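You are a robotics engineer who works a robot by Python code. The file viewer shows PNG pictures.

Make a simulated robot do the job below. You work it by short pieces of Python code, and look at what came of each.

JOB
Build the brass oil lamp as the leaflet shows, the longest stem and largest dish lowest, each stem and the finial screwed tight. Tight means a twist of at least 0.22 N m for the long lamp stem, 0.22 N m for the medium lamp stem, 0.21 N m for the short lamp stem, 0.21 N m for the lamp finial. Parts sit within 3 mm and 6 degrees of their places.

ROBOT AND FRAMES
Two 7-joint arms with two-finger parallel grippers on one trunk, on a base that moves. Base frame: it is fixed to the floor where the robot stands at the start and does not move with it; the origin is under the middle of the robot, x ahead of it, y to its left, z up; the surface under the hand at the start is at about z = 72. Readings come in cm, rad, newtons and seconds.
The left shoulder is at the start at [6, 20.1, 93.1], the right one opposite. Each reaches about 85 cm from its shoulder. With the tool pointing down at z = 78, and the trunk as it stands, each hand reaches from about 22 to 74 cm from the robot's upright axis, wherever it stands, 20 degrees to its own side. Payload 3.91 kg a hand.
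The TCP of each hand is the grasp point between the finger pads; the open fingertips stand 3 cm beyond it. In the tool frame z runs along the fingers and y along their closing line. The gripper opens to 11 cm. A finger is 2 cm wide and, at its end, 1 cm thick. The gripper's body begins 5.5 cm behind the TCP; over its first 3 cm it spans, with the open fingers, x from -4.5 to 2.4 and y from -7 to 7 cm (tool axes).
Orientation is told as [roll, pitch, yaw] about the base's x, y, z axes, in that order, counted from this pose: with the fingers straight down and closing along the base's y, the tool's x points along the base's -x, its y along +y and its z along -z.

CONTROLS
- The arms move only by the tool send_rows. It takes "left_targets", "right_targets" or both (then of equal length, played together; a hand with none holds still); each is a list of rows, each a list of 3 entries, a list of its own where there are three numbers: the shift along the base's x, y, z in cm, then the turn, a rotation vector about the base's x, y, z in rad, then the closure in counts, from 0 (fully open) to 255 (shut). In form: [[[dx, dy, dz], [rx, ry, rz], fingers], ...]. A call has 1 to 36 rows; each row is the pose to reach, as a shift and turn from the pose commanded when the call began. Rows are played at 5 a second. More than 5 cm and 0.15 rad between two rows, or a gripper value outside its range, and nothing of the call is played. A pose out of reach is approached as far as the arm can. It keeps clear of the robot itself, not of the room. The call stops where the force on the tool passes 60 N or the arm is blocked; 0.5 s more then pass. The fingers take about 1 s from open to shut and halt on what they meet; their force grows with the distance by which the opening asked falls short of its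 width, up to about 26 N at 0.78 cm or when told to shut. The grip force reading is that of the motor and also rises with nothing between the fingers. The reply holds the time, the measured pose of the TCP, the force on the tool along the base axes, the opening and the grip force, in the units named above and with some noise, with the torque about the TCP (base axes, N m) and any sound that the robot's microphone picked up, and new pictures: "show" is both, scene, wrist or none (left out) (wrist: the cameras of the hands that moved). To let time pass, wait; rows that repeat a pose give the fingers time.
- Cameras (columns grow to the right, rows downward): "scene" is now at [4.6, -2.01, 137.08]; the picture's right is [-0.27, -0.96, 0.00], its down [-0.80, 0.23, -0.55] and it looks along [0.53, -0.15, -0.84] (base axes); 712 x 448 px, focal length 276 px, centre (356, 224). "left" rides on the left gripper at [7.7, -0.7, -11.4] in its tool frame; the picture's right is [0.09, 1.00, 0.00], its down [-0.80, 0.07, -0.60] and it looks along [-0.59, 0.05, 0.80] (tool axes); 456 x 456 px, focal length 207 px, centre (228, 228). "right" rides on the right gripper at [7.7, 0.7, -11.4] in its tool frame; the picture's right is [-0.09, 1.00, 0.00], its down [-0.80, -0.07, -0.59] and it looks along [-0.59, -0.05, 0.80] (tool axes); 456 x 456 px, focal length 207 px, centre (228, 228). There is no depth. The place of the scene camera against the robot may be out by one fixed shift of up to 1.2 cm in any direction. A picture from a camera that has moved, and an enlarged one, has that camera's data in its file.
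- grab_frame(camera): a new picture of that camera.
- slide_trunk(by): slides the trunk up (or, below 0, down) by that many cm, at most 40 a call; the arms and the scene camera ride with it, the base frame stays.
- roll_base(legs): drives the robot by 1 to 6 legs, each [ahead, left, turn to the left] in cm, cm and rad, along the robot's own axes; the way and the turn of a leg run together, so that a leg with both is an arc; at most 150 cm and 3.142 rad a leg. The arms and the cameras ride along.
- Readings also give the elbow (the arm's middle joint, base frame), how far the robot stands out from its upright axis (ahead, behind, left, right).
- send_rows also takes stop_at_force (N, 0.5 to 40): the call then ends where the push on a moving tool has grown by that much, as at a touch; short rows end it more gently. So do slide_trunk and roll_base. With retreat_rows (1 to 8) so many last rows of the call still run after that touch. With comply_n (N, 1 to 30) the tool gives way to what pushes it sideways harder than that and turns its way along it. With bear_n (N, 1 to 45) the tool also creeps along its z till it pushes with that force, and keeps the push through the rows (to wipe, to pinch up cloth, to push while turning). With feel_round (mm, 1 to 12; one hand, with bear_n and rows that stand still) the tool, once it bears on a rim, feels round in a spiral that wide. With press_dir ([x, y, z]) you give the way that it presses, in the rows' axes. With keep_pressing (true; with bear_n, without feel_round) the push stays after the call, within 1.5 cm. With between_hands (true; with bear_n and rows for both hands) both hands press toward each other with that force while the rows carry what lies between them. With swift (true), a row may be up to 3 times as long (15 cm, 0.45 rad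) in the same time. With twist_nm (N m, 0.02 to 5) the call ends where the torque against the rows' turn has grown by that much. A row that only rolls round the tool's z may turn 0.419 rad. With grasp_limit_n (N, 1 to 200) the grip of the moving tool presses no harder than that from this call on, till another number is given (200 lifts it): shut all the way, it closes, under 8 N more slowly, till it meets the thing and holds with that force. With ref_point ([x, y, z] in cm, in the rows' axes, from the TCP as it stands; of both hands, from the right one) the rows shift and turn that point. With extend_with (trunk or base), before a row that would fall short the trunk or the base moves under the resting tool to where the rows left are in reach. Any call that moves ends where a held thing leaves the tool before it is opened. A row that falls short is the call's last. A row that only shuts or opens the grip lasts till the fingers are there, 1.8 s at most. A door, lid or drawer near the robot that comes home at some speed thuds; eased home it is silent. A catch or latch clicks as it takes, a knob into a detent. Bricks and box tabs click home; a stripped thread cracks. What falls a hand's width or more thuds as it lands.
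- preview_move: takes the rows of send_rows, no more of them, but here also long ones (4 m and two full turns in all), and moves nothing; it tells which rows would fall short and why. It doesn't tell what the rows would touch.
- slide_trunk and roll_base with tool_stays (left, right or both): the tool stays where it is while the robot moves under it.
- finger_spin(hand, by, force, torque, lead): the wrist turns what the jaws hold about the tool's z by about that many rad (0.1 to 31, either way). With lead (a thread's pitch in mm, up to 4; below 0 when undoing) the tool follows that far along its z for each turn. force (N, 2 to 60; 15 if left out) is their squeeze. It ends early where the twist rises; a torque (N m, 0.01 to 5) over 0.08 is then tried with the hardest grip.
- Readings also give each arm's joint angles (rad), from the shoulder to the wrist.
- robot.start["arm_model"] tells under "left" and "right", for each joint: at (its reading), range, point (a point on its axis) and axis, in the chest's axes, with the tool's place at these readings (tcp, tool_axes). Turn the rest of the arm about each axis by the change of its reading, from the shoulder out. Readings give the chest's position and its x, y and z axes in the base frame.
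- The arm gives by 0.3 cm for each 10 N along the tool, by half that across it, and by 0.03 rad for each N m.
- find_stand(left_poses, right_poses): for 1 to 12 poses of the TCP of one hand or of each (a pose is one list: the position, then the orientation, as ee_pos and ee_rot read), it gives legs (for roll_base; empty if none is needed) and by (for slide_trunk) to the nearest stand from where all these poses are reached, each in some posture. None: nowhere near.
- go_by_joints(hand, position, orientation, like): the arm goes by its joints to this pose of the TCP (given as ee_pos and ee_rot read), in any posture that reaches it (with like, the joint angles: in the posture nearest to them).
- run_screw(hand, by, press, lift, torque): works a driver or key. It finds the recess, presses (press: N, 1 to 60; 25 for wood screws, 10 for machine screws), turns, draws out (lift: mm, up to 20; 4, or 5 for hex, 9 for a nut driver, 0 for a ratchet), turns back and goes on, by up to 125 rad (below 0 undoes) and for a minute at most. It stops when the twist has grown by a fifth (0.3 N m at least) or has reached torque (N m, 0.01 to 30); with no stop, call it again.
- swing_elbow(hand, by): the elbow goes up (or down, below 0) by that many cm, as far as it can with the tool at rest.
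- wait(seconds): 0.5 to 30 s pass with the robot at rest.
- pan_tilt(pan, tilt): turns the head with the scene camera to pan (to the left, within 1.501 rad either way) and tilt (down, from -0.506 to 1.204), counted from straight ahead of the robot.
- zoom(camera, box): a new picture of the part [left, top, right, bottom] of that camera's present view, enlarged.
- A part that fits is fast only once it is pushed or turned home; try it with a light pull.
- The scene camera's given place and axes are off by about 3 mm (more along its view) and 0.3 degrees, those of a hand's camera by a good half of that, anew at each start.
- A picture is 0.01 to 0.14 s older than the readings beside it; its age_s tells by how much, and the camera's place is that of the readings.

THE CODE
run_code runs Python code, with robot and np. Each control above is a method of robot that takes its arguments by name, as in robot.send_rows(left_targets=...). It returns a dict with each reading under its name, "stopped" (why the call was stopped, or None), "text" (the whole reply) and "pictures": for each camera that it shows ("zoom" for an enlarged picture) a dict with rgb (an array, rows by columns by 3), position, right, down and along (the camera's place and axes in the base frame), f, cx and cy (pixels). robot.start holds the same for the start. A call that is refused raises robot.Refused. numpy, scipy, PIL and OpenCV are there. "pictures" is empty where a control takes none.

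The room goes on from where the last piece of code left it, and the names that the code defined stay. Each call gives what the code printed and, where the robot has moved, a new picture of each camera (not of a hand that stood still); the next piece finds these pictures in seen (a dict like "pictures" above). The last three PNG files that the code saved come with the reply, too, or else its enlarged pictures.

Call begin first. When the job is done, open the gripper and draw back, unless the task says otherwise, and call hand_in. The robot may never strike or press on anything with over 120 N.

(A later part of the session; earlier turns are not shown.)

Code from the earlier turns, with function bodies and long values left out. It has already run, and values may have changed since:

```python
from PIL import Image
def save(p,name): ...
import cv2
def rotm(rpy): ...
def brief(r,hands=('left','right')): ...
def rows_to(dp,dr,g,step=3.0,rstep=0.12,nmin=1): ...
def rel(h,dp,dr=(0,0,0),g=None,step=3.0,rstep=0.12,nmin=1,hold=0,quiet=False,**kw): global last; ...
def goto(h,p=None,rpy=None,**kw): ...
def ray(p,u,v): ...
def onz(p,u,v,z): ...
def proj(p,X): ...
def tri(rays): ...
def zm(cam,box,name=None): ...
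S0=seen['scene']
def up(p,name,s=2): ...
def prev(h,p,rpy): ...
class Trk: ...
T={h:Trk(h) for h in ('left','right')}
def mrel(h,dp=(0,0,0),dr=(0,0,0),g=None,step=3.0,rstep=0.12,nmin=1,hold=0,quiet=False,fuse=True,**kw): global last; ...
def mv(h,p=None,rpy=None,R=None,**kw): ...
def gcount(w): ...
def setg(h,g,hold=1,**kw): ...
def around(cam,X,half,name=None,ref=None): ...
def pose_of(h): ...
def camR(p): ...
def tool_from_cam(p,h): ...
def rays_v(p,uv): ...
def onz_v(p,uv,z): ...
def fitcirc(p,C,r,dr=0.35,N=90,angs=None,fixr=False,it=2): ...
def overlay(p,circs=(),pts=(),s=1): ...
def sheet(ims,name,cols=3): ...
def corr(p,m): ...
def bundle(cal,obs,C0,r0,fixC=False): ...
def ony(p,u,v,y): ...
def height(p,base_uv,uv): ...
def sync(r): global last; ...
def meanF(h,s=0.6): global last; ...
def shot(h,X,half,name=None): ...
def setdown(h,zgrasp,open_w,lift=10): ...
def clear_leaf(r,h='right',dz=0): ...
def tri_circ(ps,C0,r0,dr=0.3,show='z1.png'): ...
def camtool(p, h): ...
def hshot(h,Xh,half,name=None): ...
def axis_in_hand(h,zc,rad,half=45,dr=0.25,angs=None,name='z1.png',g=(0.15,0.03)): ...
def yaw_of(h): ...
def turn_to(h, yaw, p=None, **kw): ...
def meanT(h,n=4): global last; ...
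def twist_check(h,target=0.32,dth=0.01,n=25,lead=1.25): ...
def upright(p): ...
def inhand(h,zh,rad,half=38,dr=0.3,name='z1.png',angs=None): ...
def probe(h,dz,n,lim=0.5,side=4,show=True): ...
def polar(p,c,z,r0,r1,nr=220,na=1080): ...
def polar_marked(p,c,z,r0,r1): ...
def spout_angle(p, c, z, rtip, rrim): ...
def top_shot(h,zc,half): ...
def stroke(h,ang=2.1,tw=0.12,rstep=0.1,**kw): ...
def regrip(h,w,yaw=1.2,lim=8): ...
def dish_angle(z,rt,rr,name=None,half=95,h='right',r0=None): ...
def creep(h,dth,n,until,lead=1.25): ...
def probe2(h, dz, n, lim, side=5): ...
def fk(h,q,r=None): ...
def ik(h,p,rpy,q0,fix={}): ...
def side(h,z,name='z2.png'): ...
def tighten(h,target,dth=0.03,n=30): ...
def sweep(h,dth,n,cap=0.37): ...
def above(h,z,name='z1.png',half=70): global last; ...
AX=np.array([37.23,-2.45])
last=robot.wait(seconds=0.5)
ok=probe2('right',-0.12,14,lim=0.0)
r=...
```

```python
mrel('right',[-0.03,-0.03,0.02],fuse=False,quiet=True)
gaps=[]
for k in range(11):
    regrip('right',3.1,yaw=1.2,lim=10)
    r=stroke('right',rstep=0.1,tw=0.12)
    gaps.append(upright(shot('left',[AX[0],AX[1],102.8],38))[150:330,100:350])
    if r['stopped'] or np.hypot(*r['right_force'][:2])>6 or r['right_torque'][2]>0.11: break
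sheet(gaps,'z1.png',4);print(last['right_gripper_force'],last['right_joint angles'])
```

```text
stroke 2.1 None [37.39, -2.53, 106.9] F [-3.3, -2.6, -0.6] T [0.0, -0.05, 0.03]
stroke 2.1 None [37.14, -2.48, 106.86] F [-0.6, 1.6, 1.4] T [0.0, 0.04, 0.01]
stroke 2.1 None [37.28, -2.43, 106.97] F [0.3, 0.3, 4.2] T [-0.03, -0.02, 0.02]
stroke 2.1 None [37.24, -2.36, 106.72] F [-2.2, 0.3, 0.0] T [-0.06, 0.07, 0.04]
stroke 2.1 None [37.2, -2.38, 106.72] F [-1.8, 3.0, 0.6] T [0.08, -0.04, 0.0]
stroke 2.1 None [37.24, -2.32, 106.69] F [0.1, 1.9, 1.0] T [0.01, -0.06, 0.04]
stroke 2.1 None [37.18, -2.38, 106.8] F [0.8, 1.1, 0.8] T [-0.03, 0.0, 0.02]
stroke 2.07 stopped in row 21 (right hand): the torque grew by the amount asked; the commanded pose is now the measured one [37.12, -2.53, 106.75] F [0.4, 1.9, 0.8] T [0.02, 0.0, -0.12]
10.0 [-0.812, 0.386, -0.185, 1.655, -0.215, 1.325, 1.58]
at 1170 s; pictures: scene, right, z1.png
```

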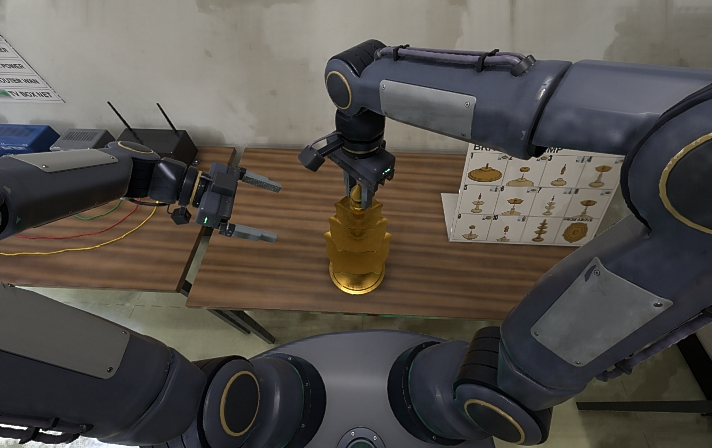

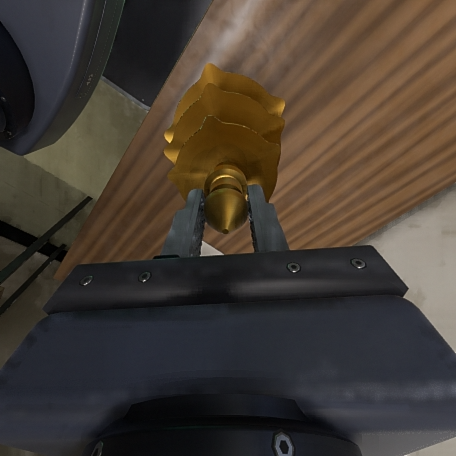

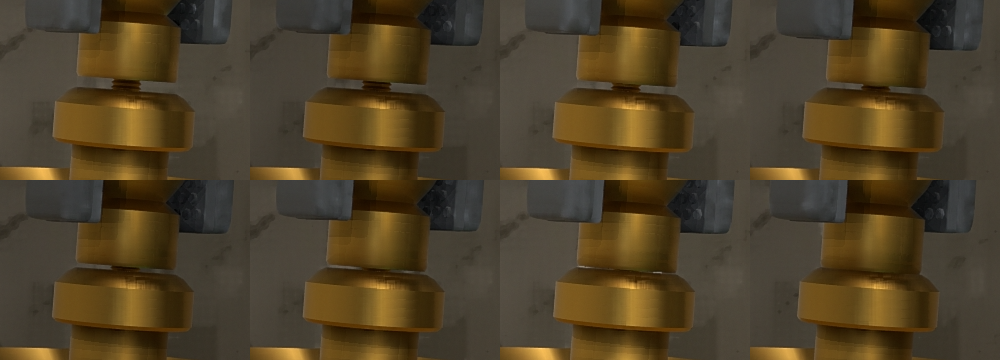

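```python
regrip('right',3.1,yaw=1.0,lim=200);print(last['right_gripper_force'],last['right_finger_gap'],meanF('right'))
def tighten(h,target,dth=0.03,n=30):
    ts=[]
    for i in range(n):
        r=mrel(h,[0,0,-dth*0.125/6.283],[0,0,-dth],fuse=False,quiet=True)
        ts.append(r[h+'_torque'][2])
        est=ts[-1] if len(ts)<4 else np.mean(ts[-4:])+1.5*dth*0.42
        print(i,'Tz',ts[-1],'est',round(est,3),'F',r[h+'_force'],'yaw',r[h+'_ee_rot'][2],'gap',r[h+'_finger_gap'])
        if (len(ts)>=4 and est>=target) or ts[-1]>target+0.06 or r['stopped']: break
        if len(ts)>8 and np.mean(ts[-3:])<max(np.convolve(ts,np.ones(3)/3,'valid'))-0.05: print('falling');break
tighten('right',0.305,n=26)
```

```text
26.4 3.07 [-1.03  1.66  0.29]
0 Tz 0.09 est 0.09 F [-0.1, 1.8, 0.2] yaw 0.976 gap 3.07
1 Tz 0.12 est 0.12 F [-1.6, 1.4, 0.4] yaw 0.951 gap 3.07
2 Tz 0.14 est 0.14 F [1.0, 0.9, -0.3] yaw 0.921 gap 3.07
3 Tz 0.16 est 0.146 F [1.5, 1.1, 2.0] yaw 0.889 gap 3.07
4 Tz 0.16 est 0.164 F [-0.2, 1.5, 1.5] yaw 0.858 gap 3.07
5 Tz 0.16 est 0.174 F [-0.1, 1.8, 0.5] yaw 0.83 gap 3.07
6 Tz 0.17 est 0.181 F [0.0, 1.3, -0.1] yaw 0.801 gap 3.07
7 Tz 0.2 est 0.191 F [0.5, 1.9, -0.2] yaw 0.768 gap 3.07
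8 Tz 0.2 est 0.201 F [0.1, 0.2, 2.2] yaw 0.741 gap 3.07
9 Tz 0.19 est 0.209 F [-0.4, 0.0, 1.5] yaw 0.71 gap 3.07
10 Tz 0.21 est 0.219 F [0.3, 0.3, 0.0] yaw 0.682 gap 3.07
11 Tz 0.23 est 0.226 F [0.1, -0.2, 0.1] yaw 0.652 gap 3.07
12 Tz 0.24 est 0.236 F [0.3, 1.8, 0.1] yaw 0.624 gap 3.07
13 Tz 0.25 est 0.251 F [0.2, 1.1, 1.8] yaw 0.593 gap 3.07
14 Tz 0.28 est 0.269 F [-0.1, 1.2, -0.5] yaw 0.564 gap 3.07
15 Tz 0.24 est 0.271 F [0.1, 2.6, 0.4] yaw 0.535 gap 3.07
16 Tz 0.28 est 0.281 F [0.3, 1.1, -0.7] yaw 0.508 gap 3.07
17 Tz 0.26 est 0.284 F [0.7, 0.8, -0.1] yaw 0.473 gap 3.07
18 Tz 0.26 est 0.279 F [0.2, 1.1, -0.1] yaw 0.446 gap 3.07
19 Tz 0.26 est 0.284 F [0.4, 0.3, 0.2] yaw 0.416 gap 3.07
20 Tz 0.26 est 0.279 F [-3.7, -1.0, 0.0] yaw 0.387 gap 3.07
21 Tz 0.35 est 0.301 F [-2.0, 1.1, 0.7] yaw 0.355 gap 3.07
22 Tz 0.29 est 0.309 F [-0.8, 0.6, 0.9] yaw 0.325 gap 3.06
at 1185 s; pictures: scene, right
```

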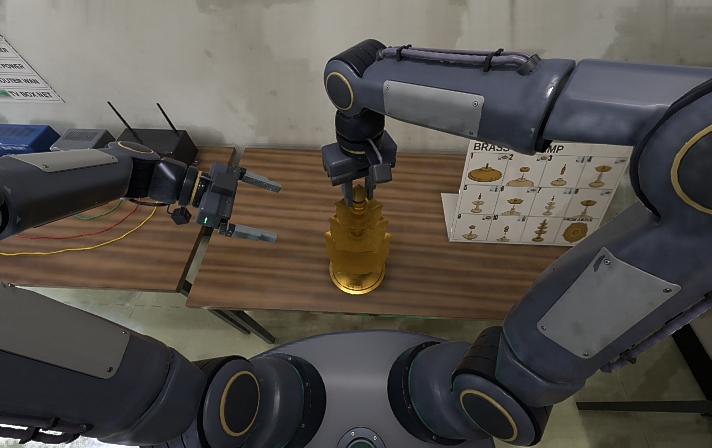

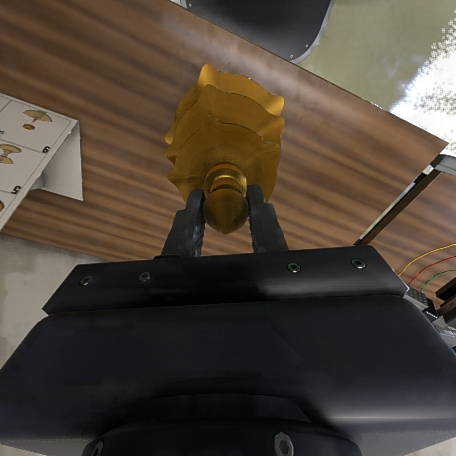

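```python
mrel('right',[0,0,0],[0,0,0.005],quiet=True,fuse=False)
setg('right',gcount(4.8),hold=2,quiet=True)
mrel('right',[0,0,8],step=1,quiet=True)
p=above('right',118,'z2.png',58)
sheet([polar_marked(p,AX,100.35,3.9,6.6)],'z3.png',1)
side('left',102.5,'z1.png');
```

```text
[ 37.20662678  -2.56977917 131.22483772]
at 1191 s; pictures: scene, right, z2.png, z3.png, z1.png
```

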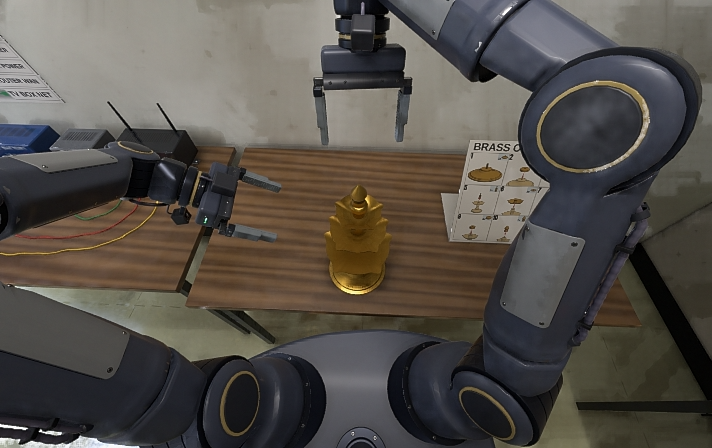

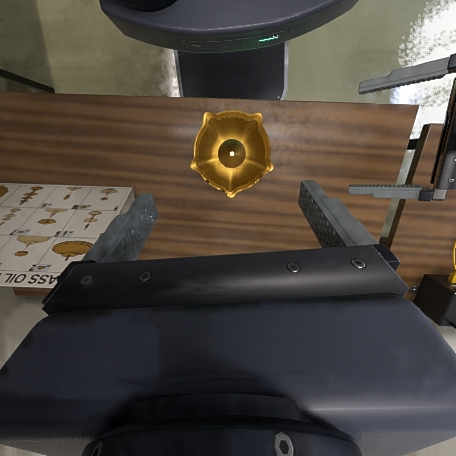

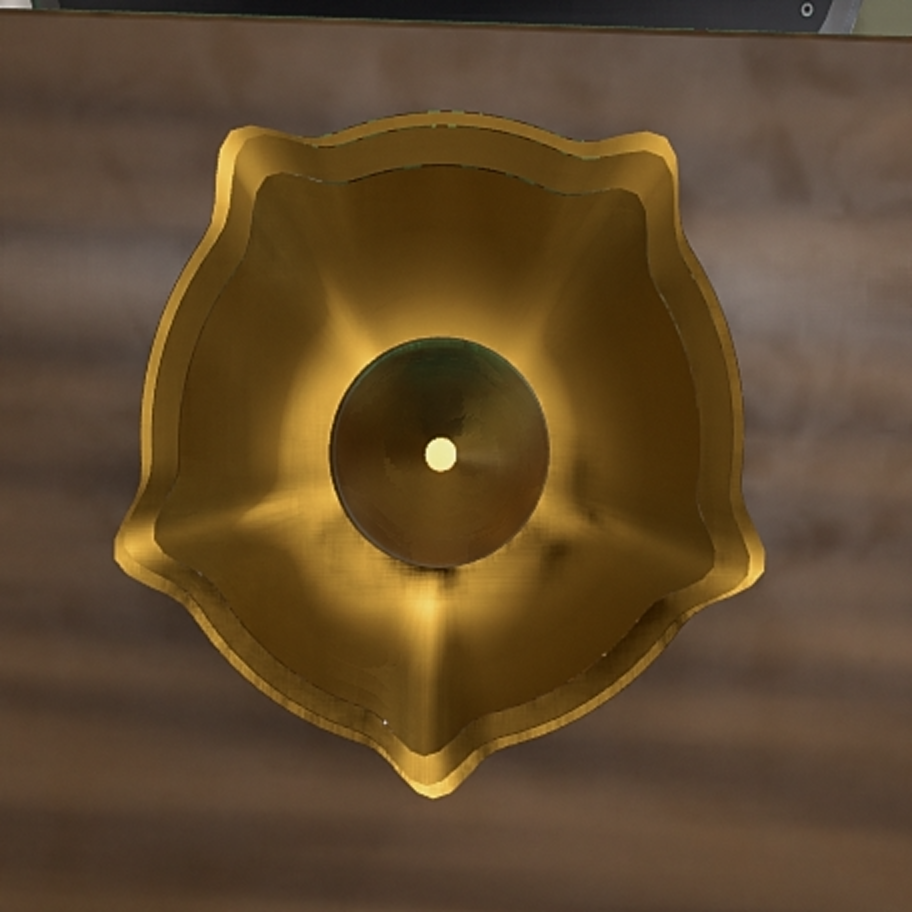

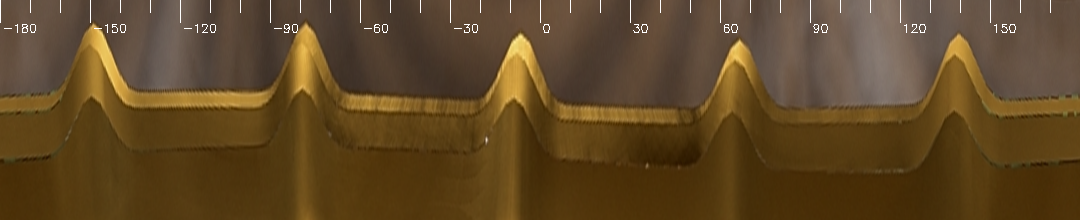

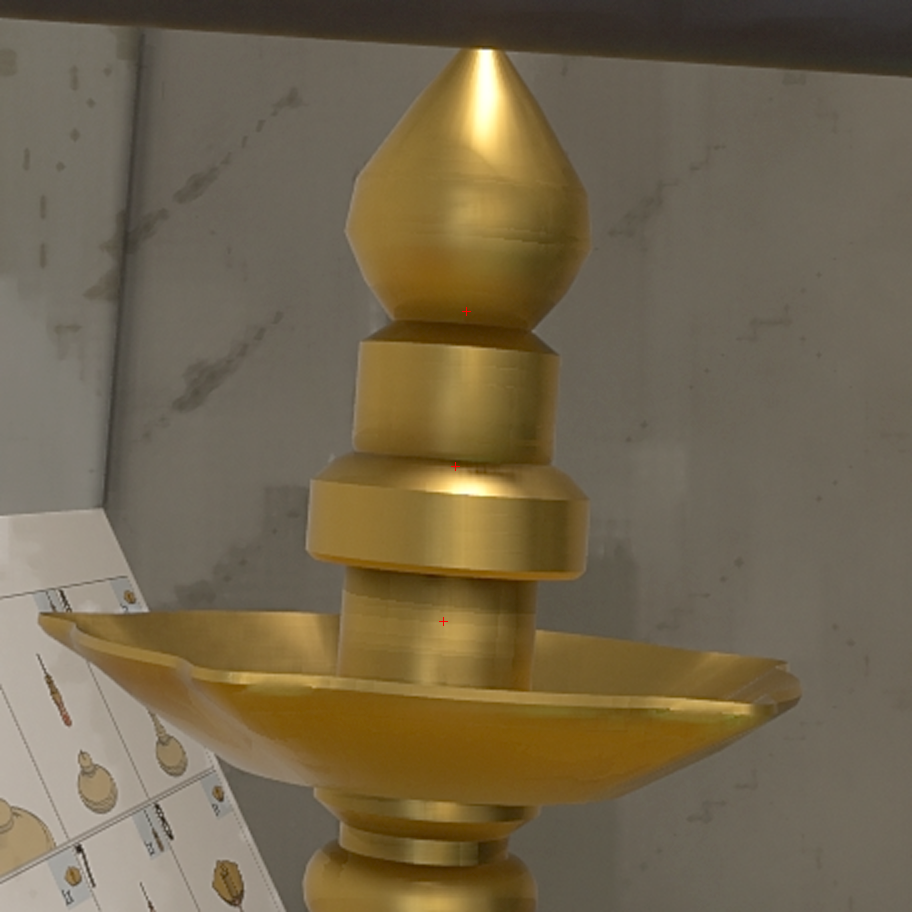

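```python
mv('right',[40,-22,116],[0,0,0],quiet=True)
mv('right',[33,-27,100],[0,-0.5,-0.35],quiet=True,stop_at_force=5);last=robot.wait(seconds=0.5)
r=mv('left',[37.3,30,97],[0,-1.25,-1.57],step=2,stop_at_force=5,quiet=True);last=robot.wait(seconds=0.5)
Lw=shot('left',[37.3,-2.4,90],105)
im=upright(Lw);Image.fromarray(cv2.resize(np.clip(255*(im/255.)**0.75,0,255).astype(np.uint8),None,fx=2,fy=2,interpolation=cv2.INTER_CUBIC)).save('z1.png')
print(last['left_ee_pos'],last['right_ee_pos'])
```

```text
[37.43, 29.98, 96.93] [32.83, -26.99, 100.2]
at 1209 s; pictures: scene, right, left, z1.png
```

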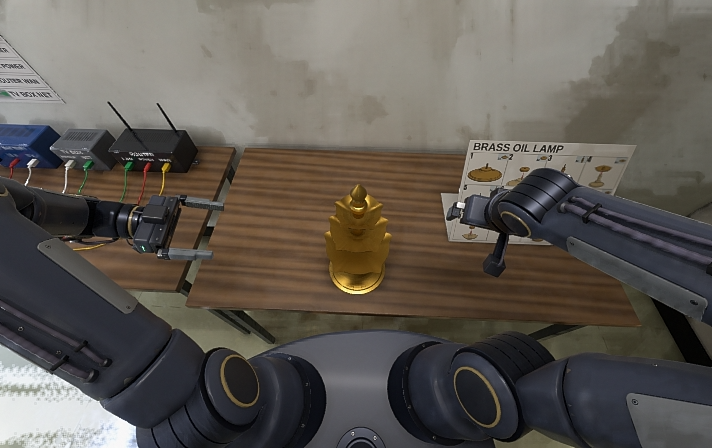

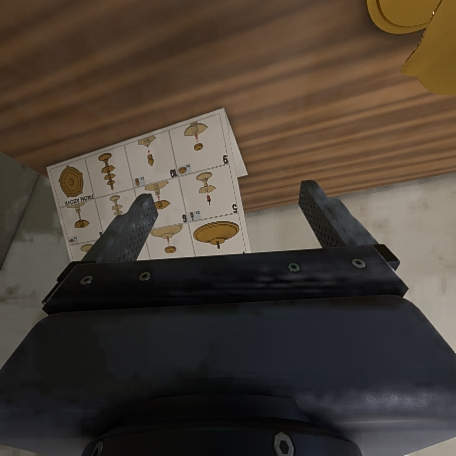

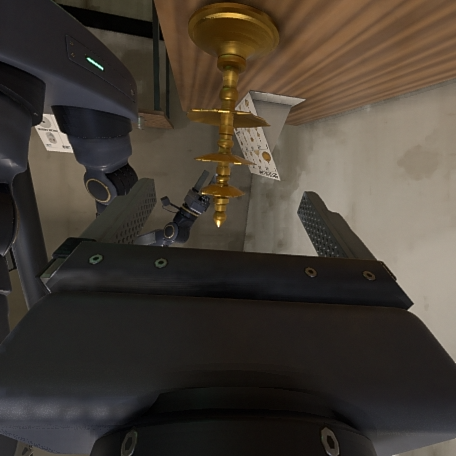

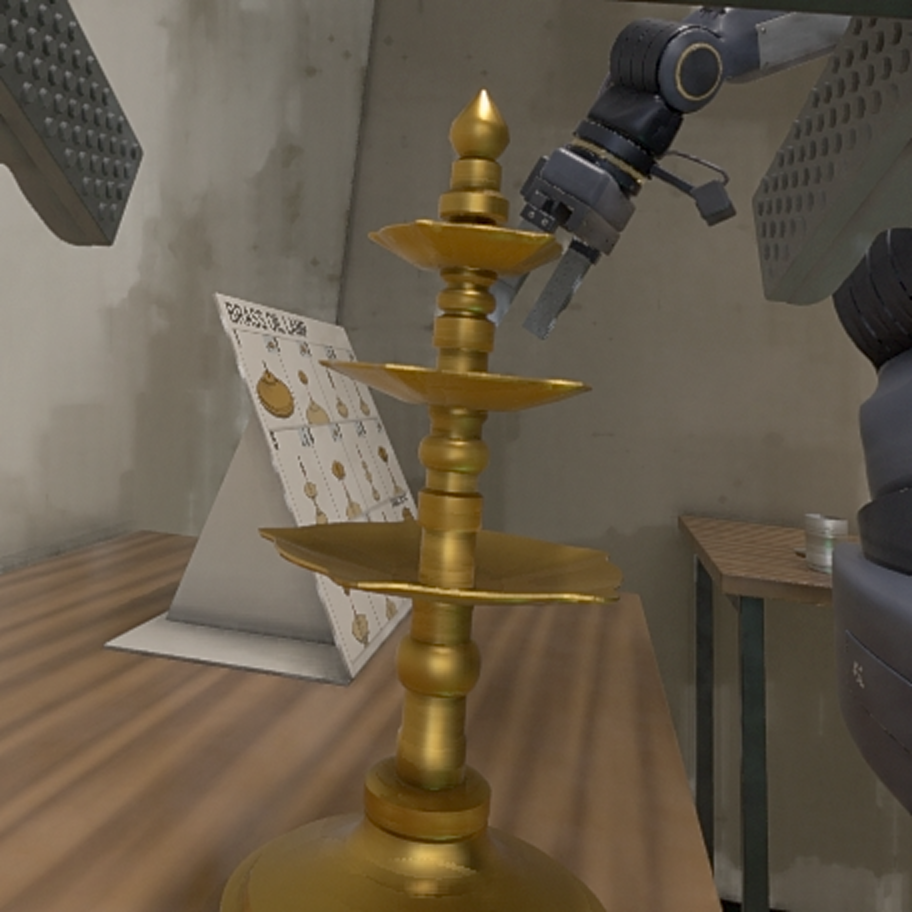

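```python
a=zm('right',[128,110,228,210]);b=zm('right',[150,195,226,271])
sheet([upright(a),upright(b)],'z1.png')
r=mv('right',[30,-32,108],[0,0,0],quiet=True,stop_at_force=6)
r=mv('left',[38,36,105],[0,-0.3,-0.8],quiet=True,stop_at_force=6)
last=robot.wait(seconds=5);brief(last)
s=zm('scene',[290,165,430,305],'z2.png')
S1=robot.grab_frame(camera='scene')['pictures']['scene']
print('leaflet corner now',onz(S1,449,241,72).round(1),'at the start',onz(S0,417,213,72).round(1))
```

```text
t=1223.5 stopped=None
 left pos [38.09, 35.87, 104.92] rot [0.0, -0.298, -0.801] F [0.3, 0.0, -0.1] T [0.04, 0.0, -0.04] gap 11.0 gf 0.1
 right pos [29.95, -31.84, 107.98] rot [0.002, -0.005, 0.001] F [0.3, 0.0, 0.5] T [0.04, -0.03, 0.01] gap 10.99 gf 0.0
leaflet corner now [ 44.6 -32.4  72. ] at the start [ 44.5 -31.8  72. ]
at 1224 s; pictures: scene, right, left, z1.png, z2.png
```

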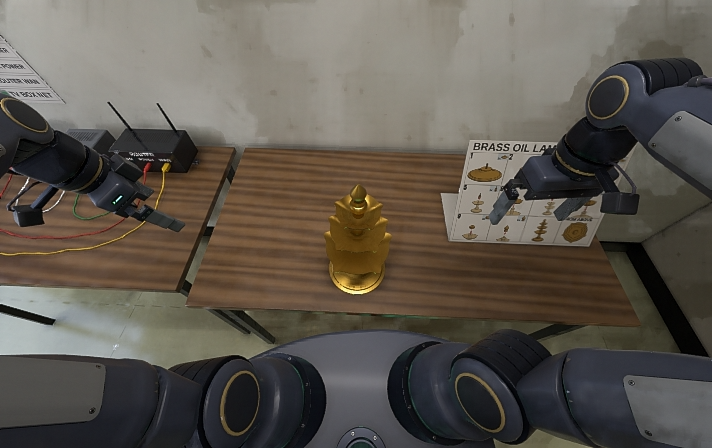

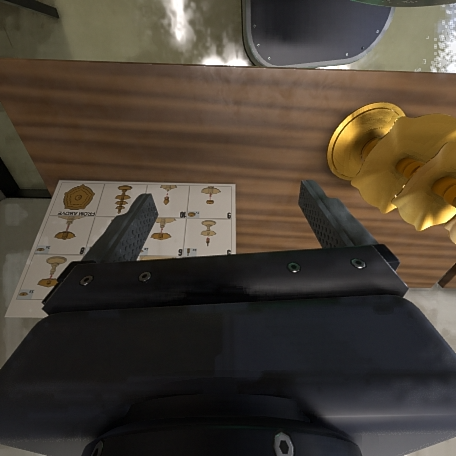

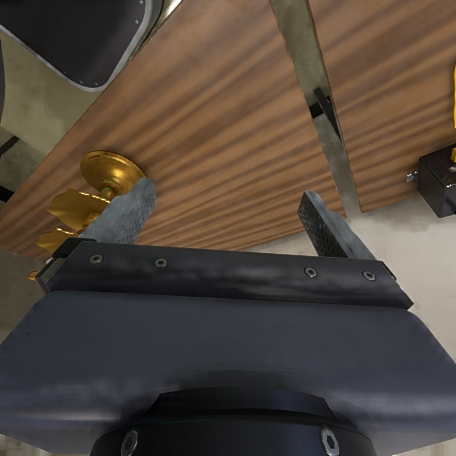

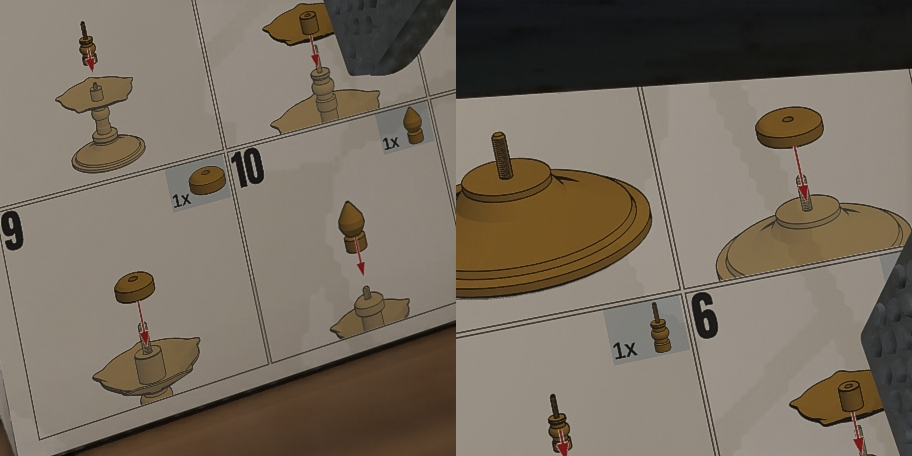

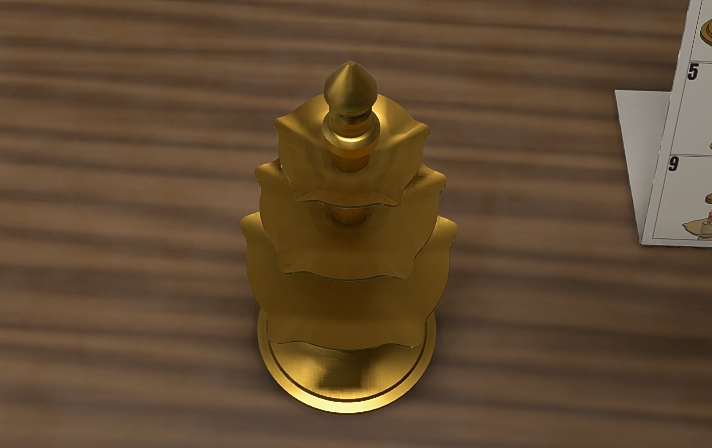

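Request:
hand_in()

```text
Handed in.
```

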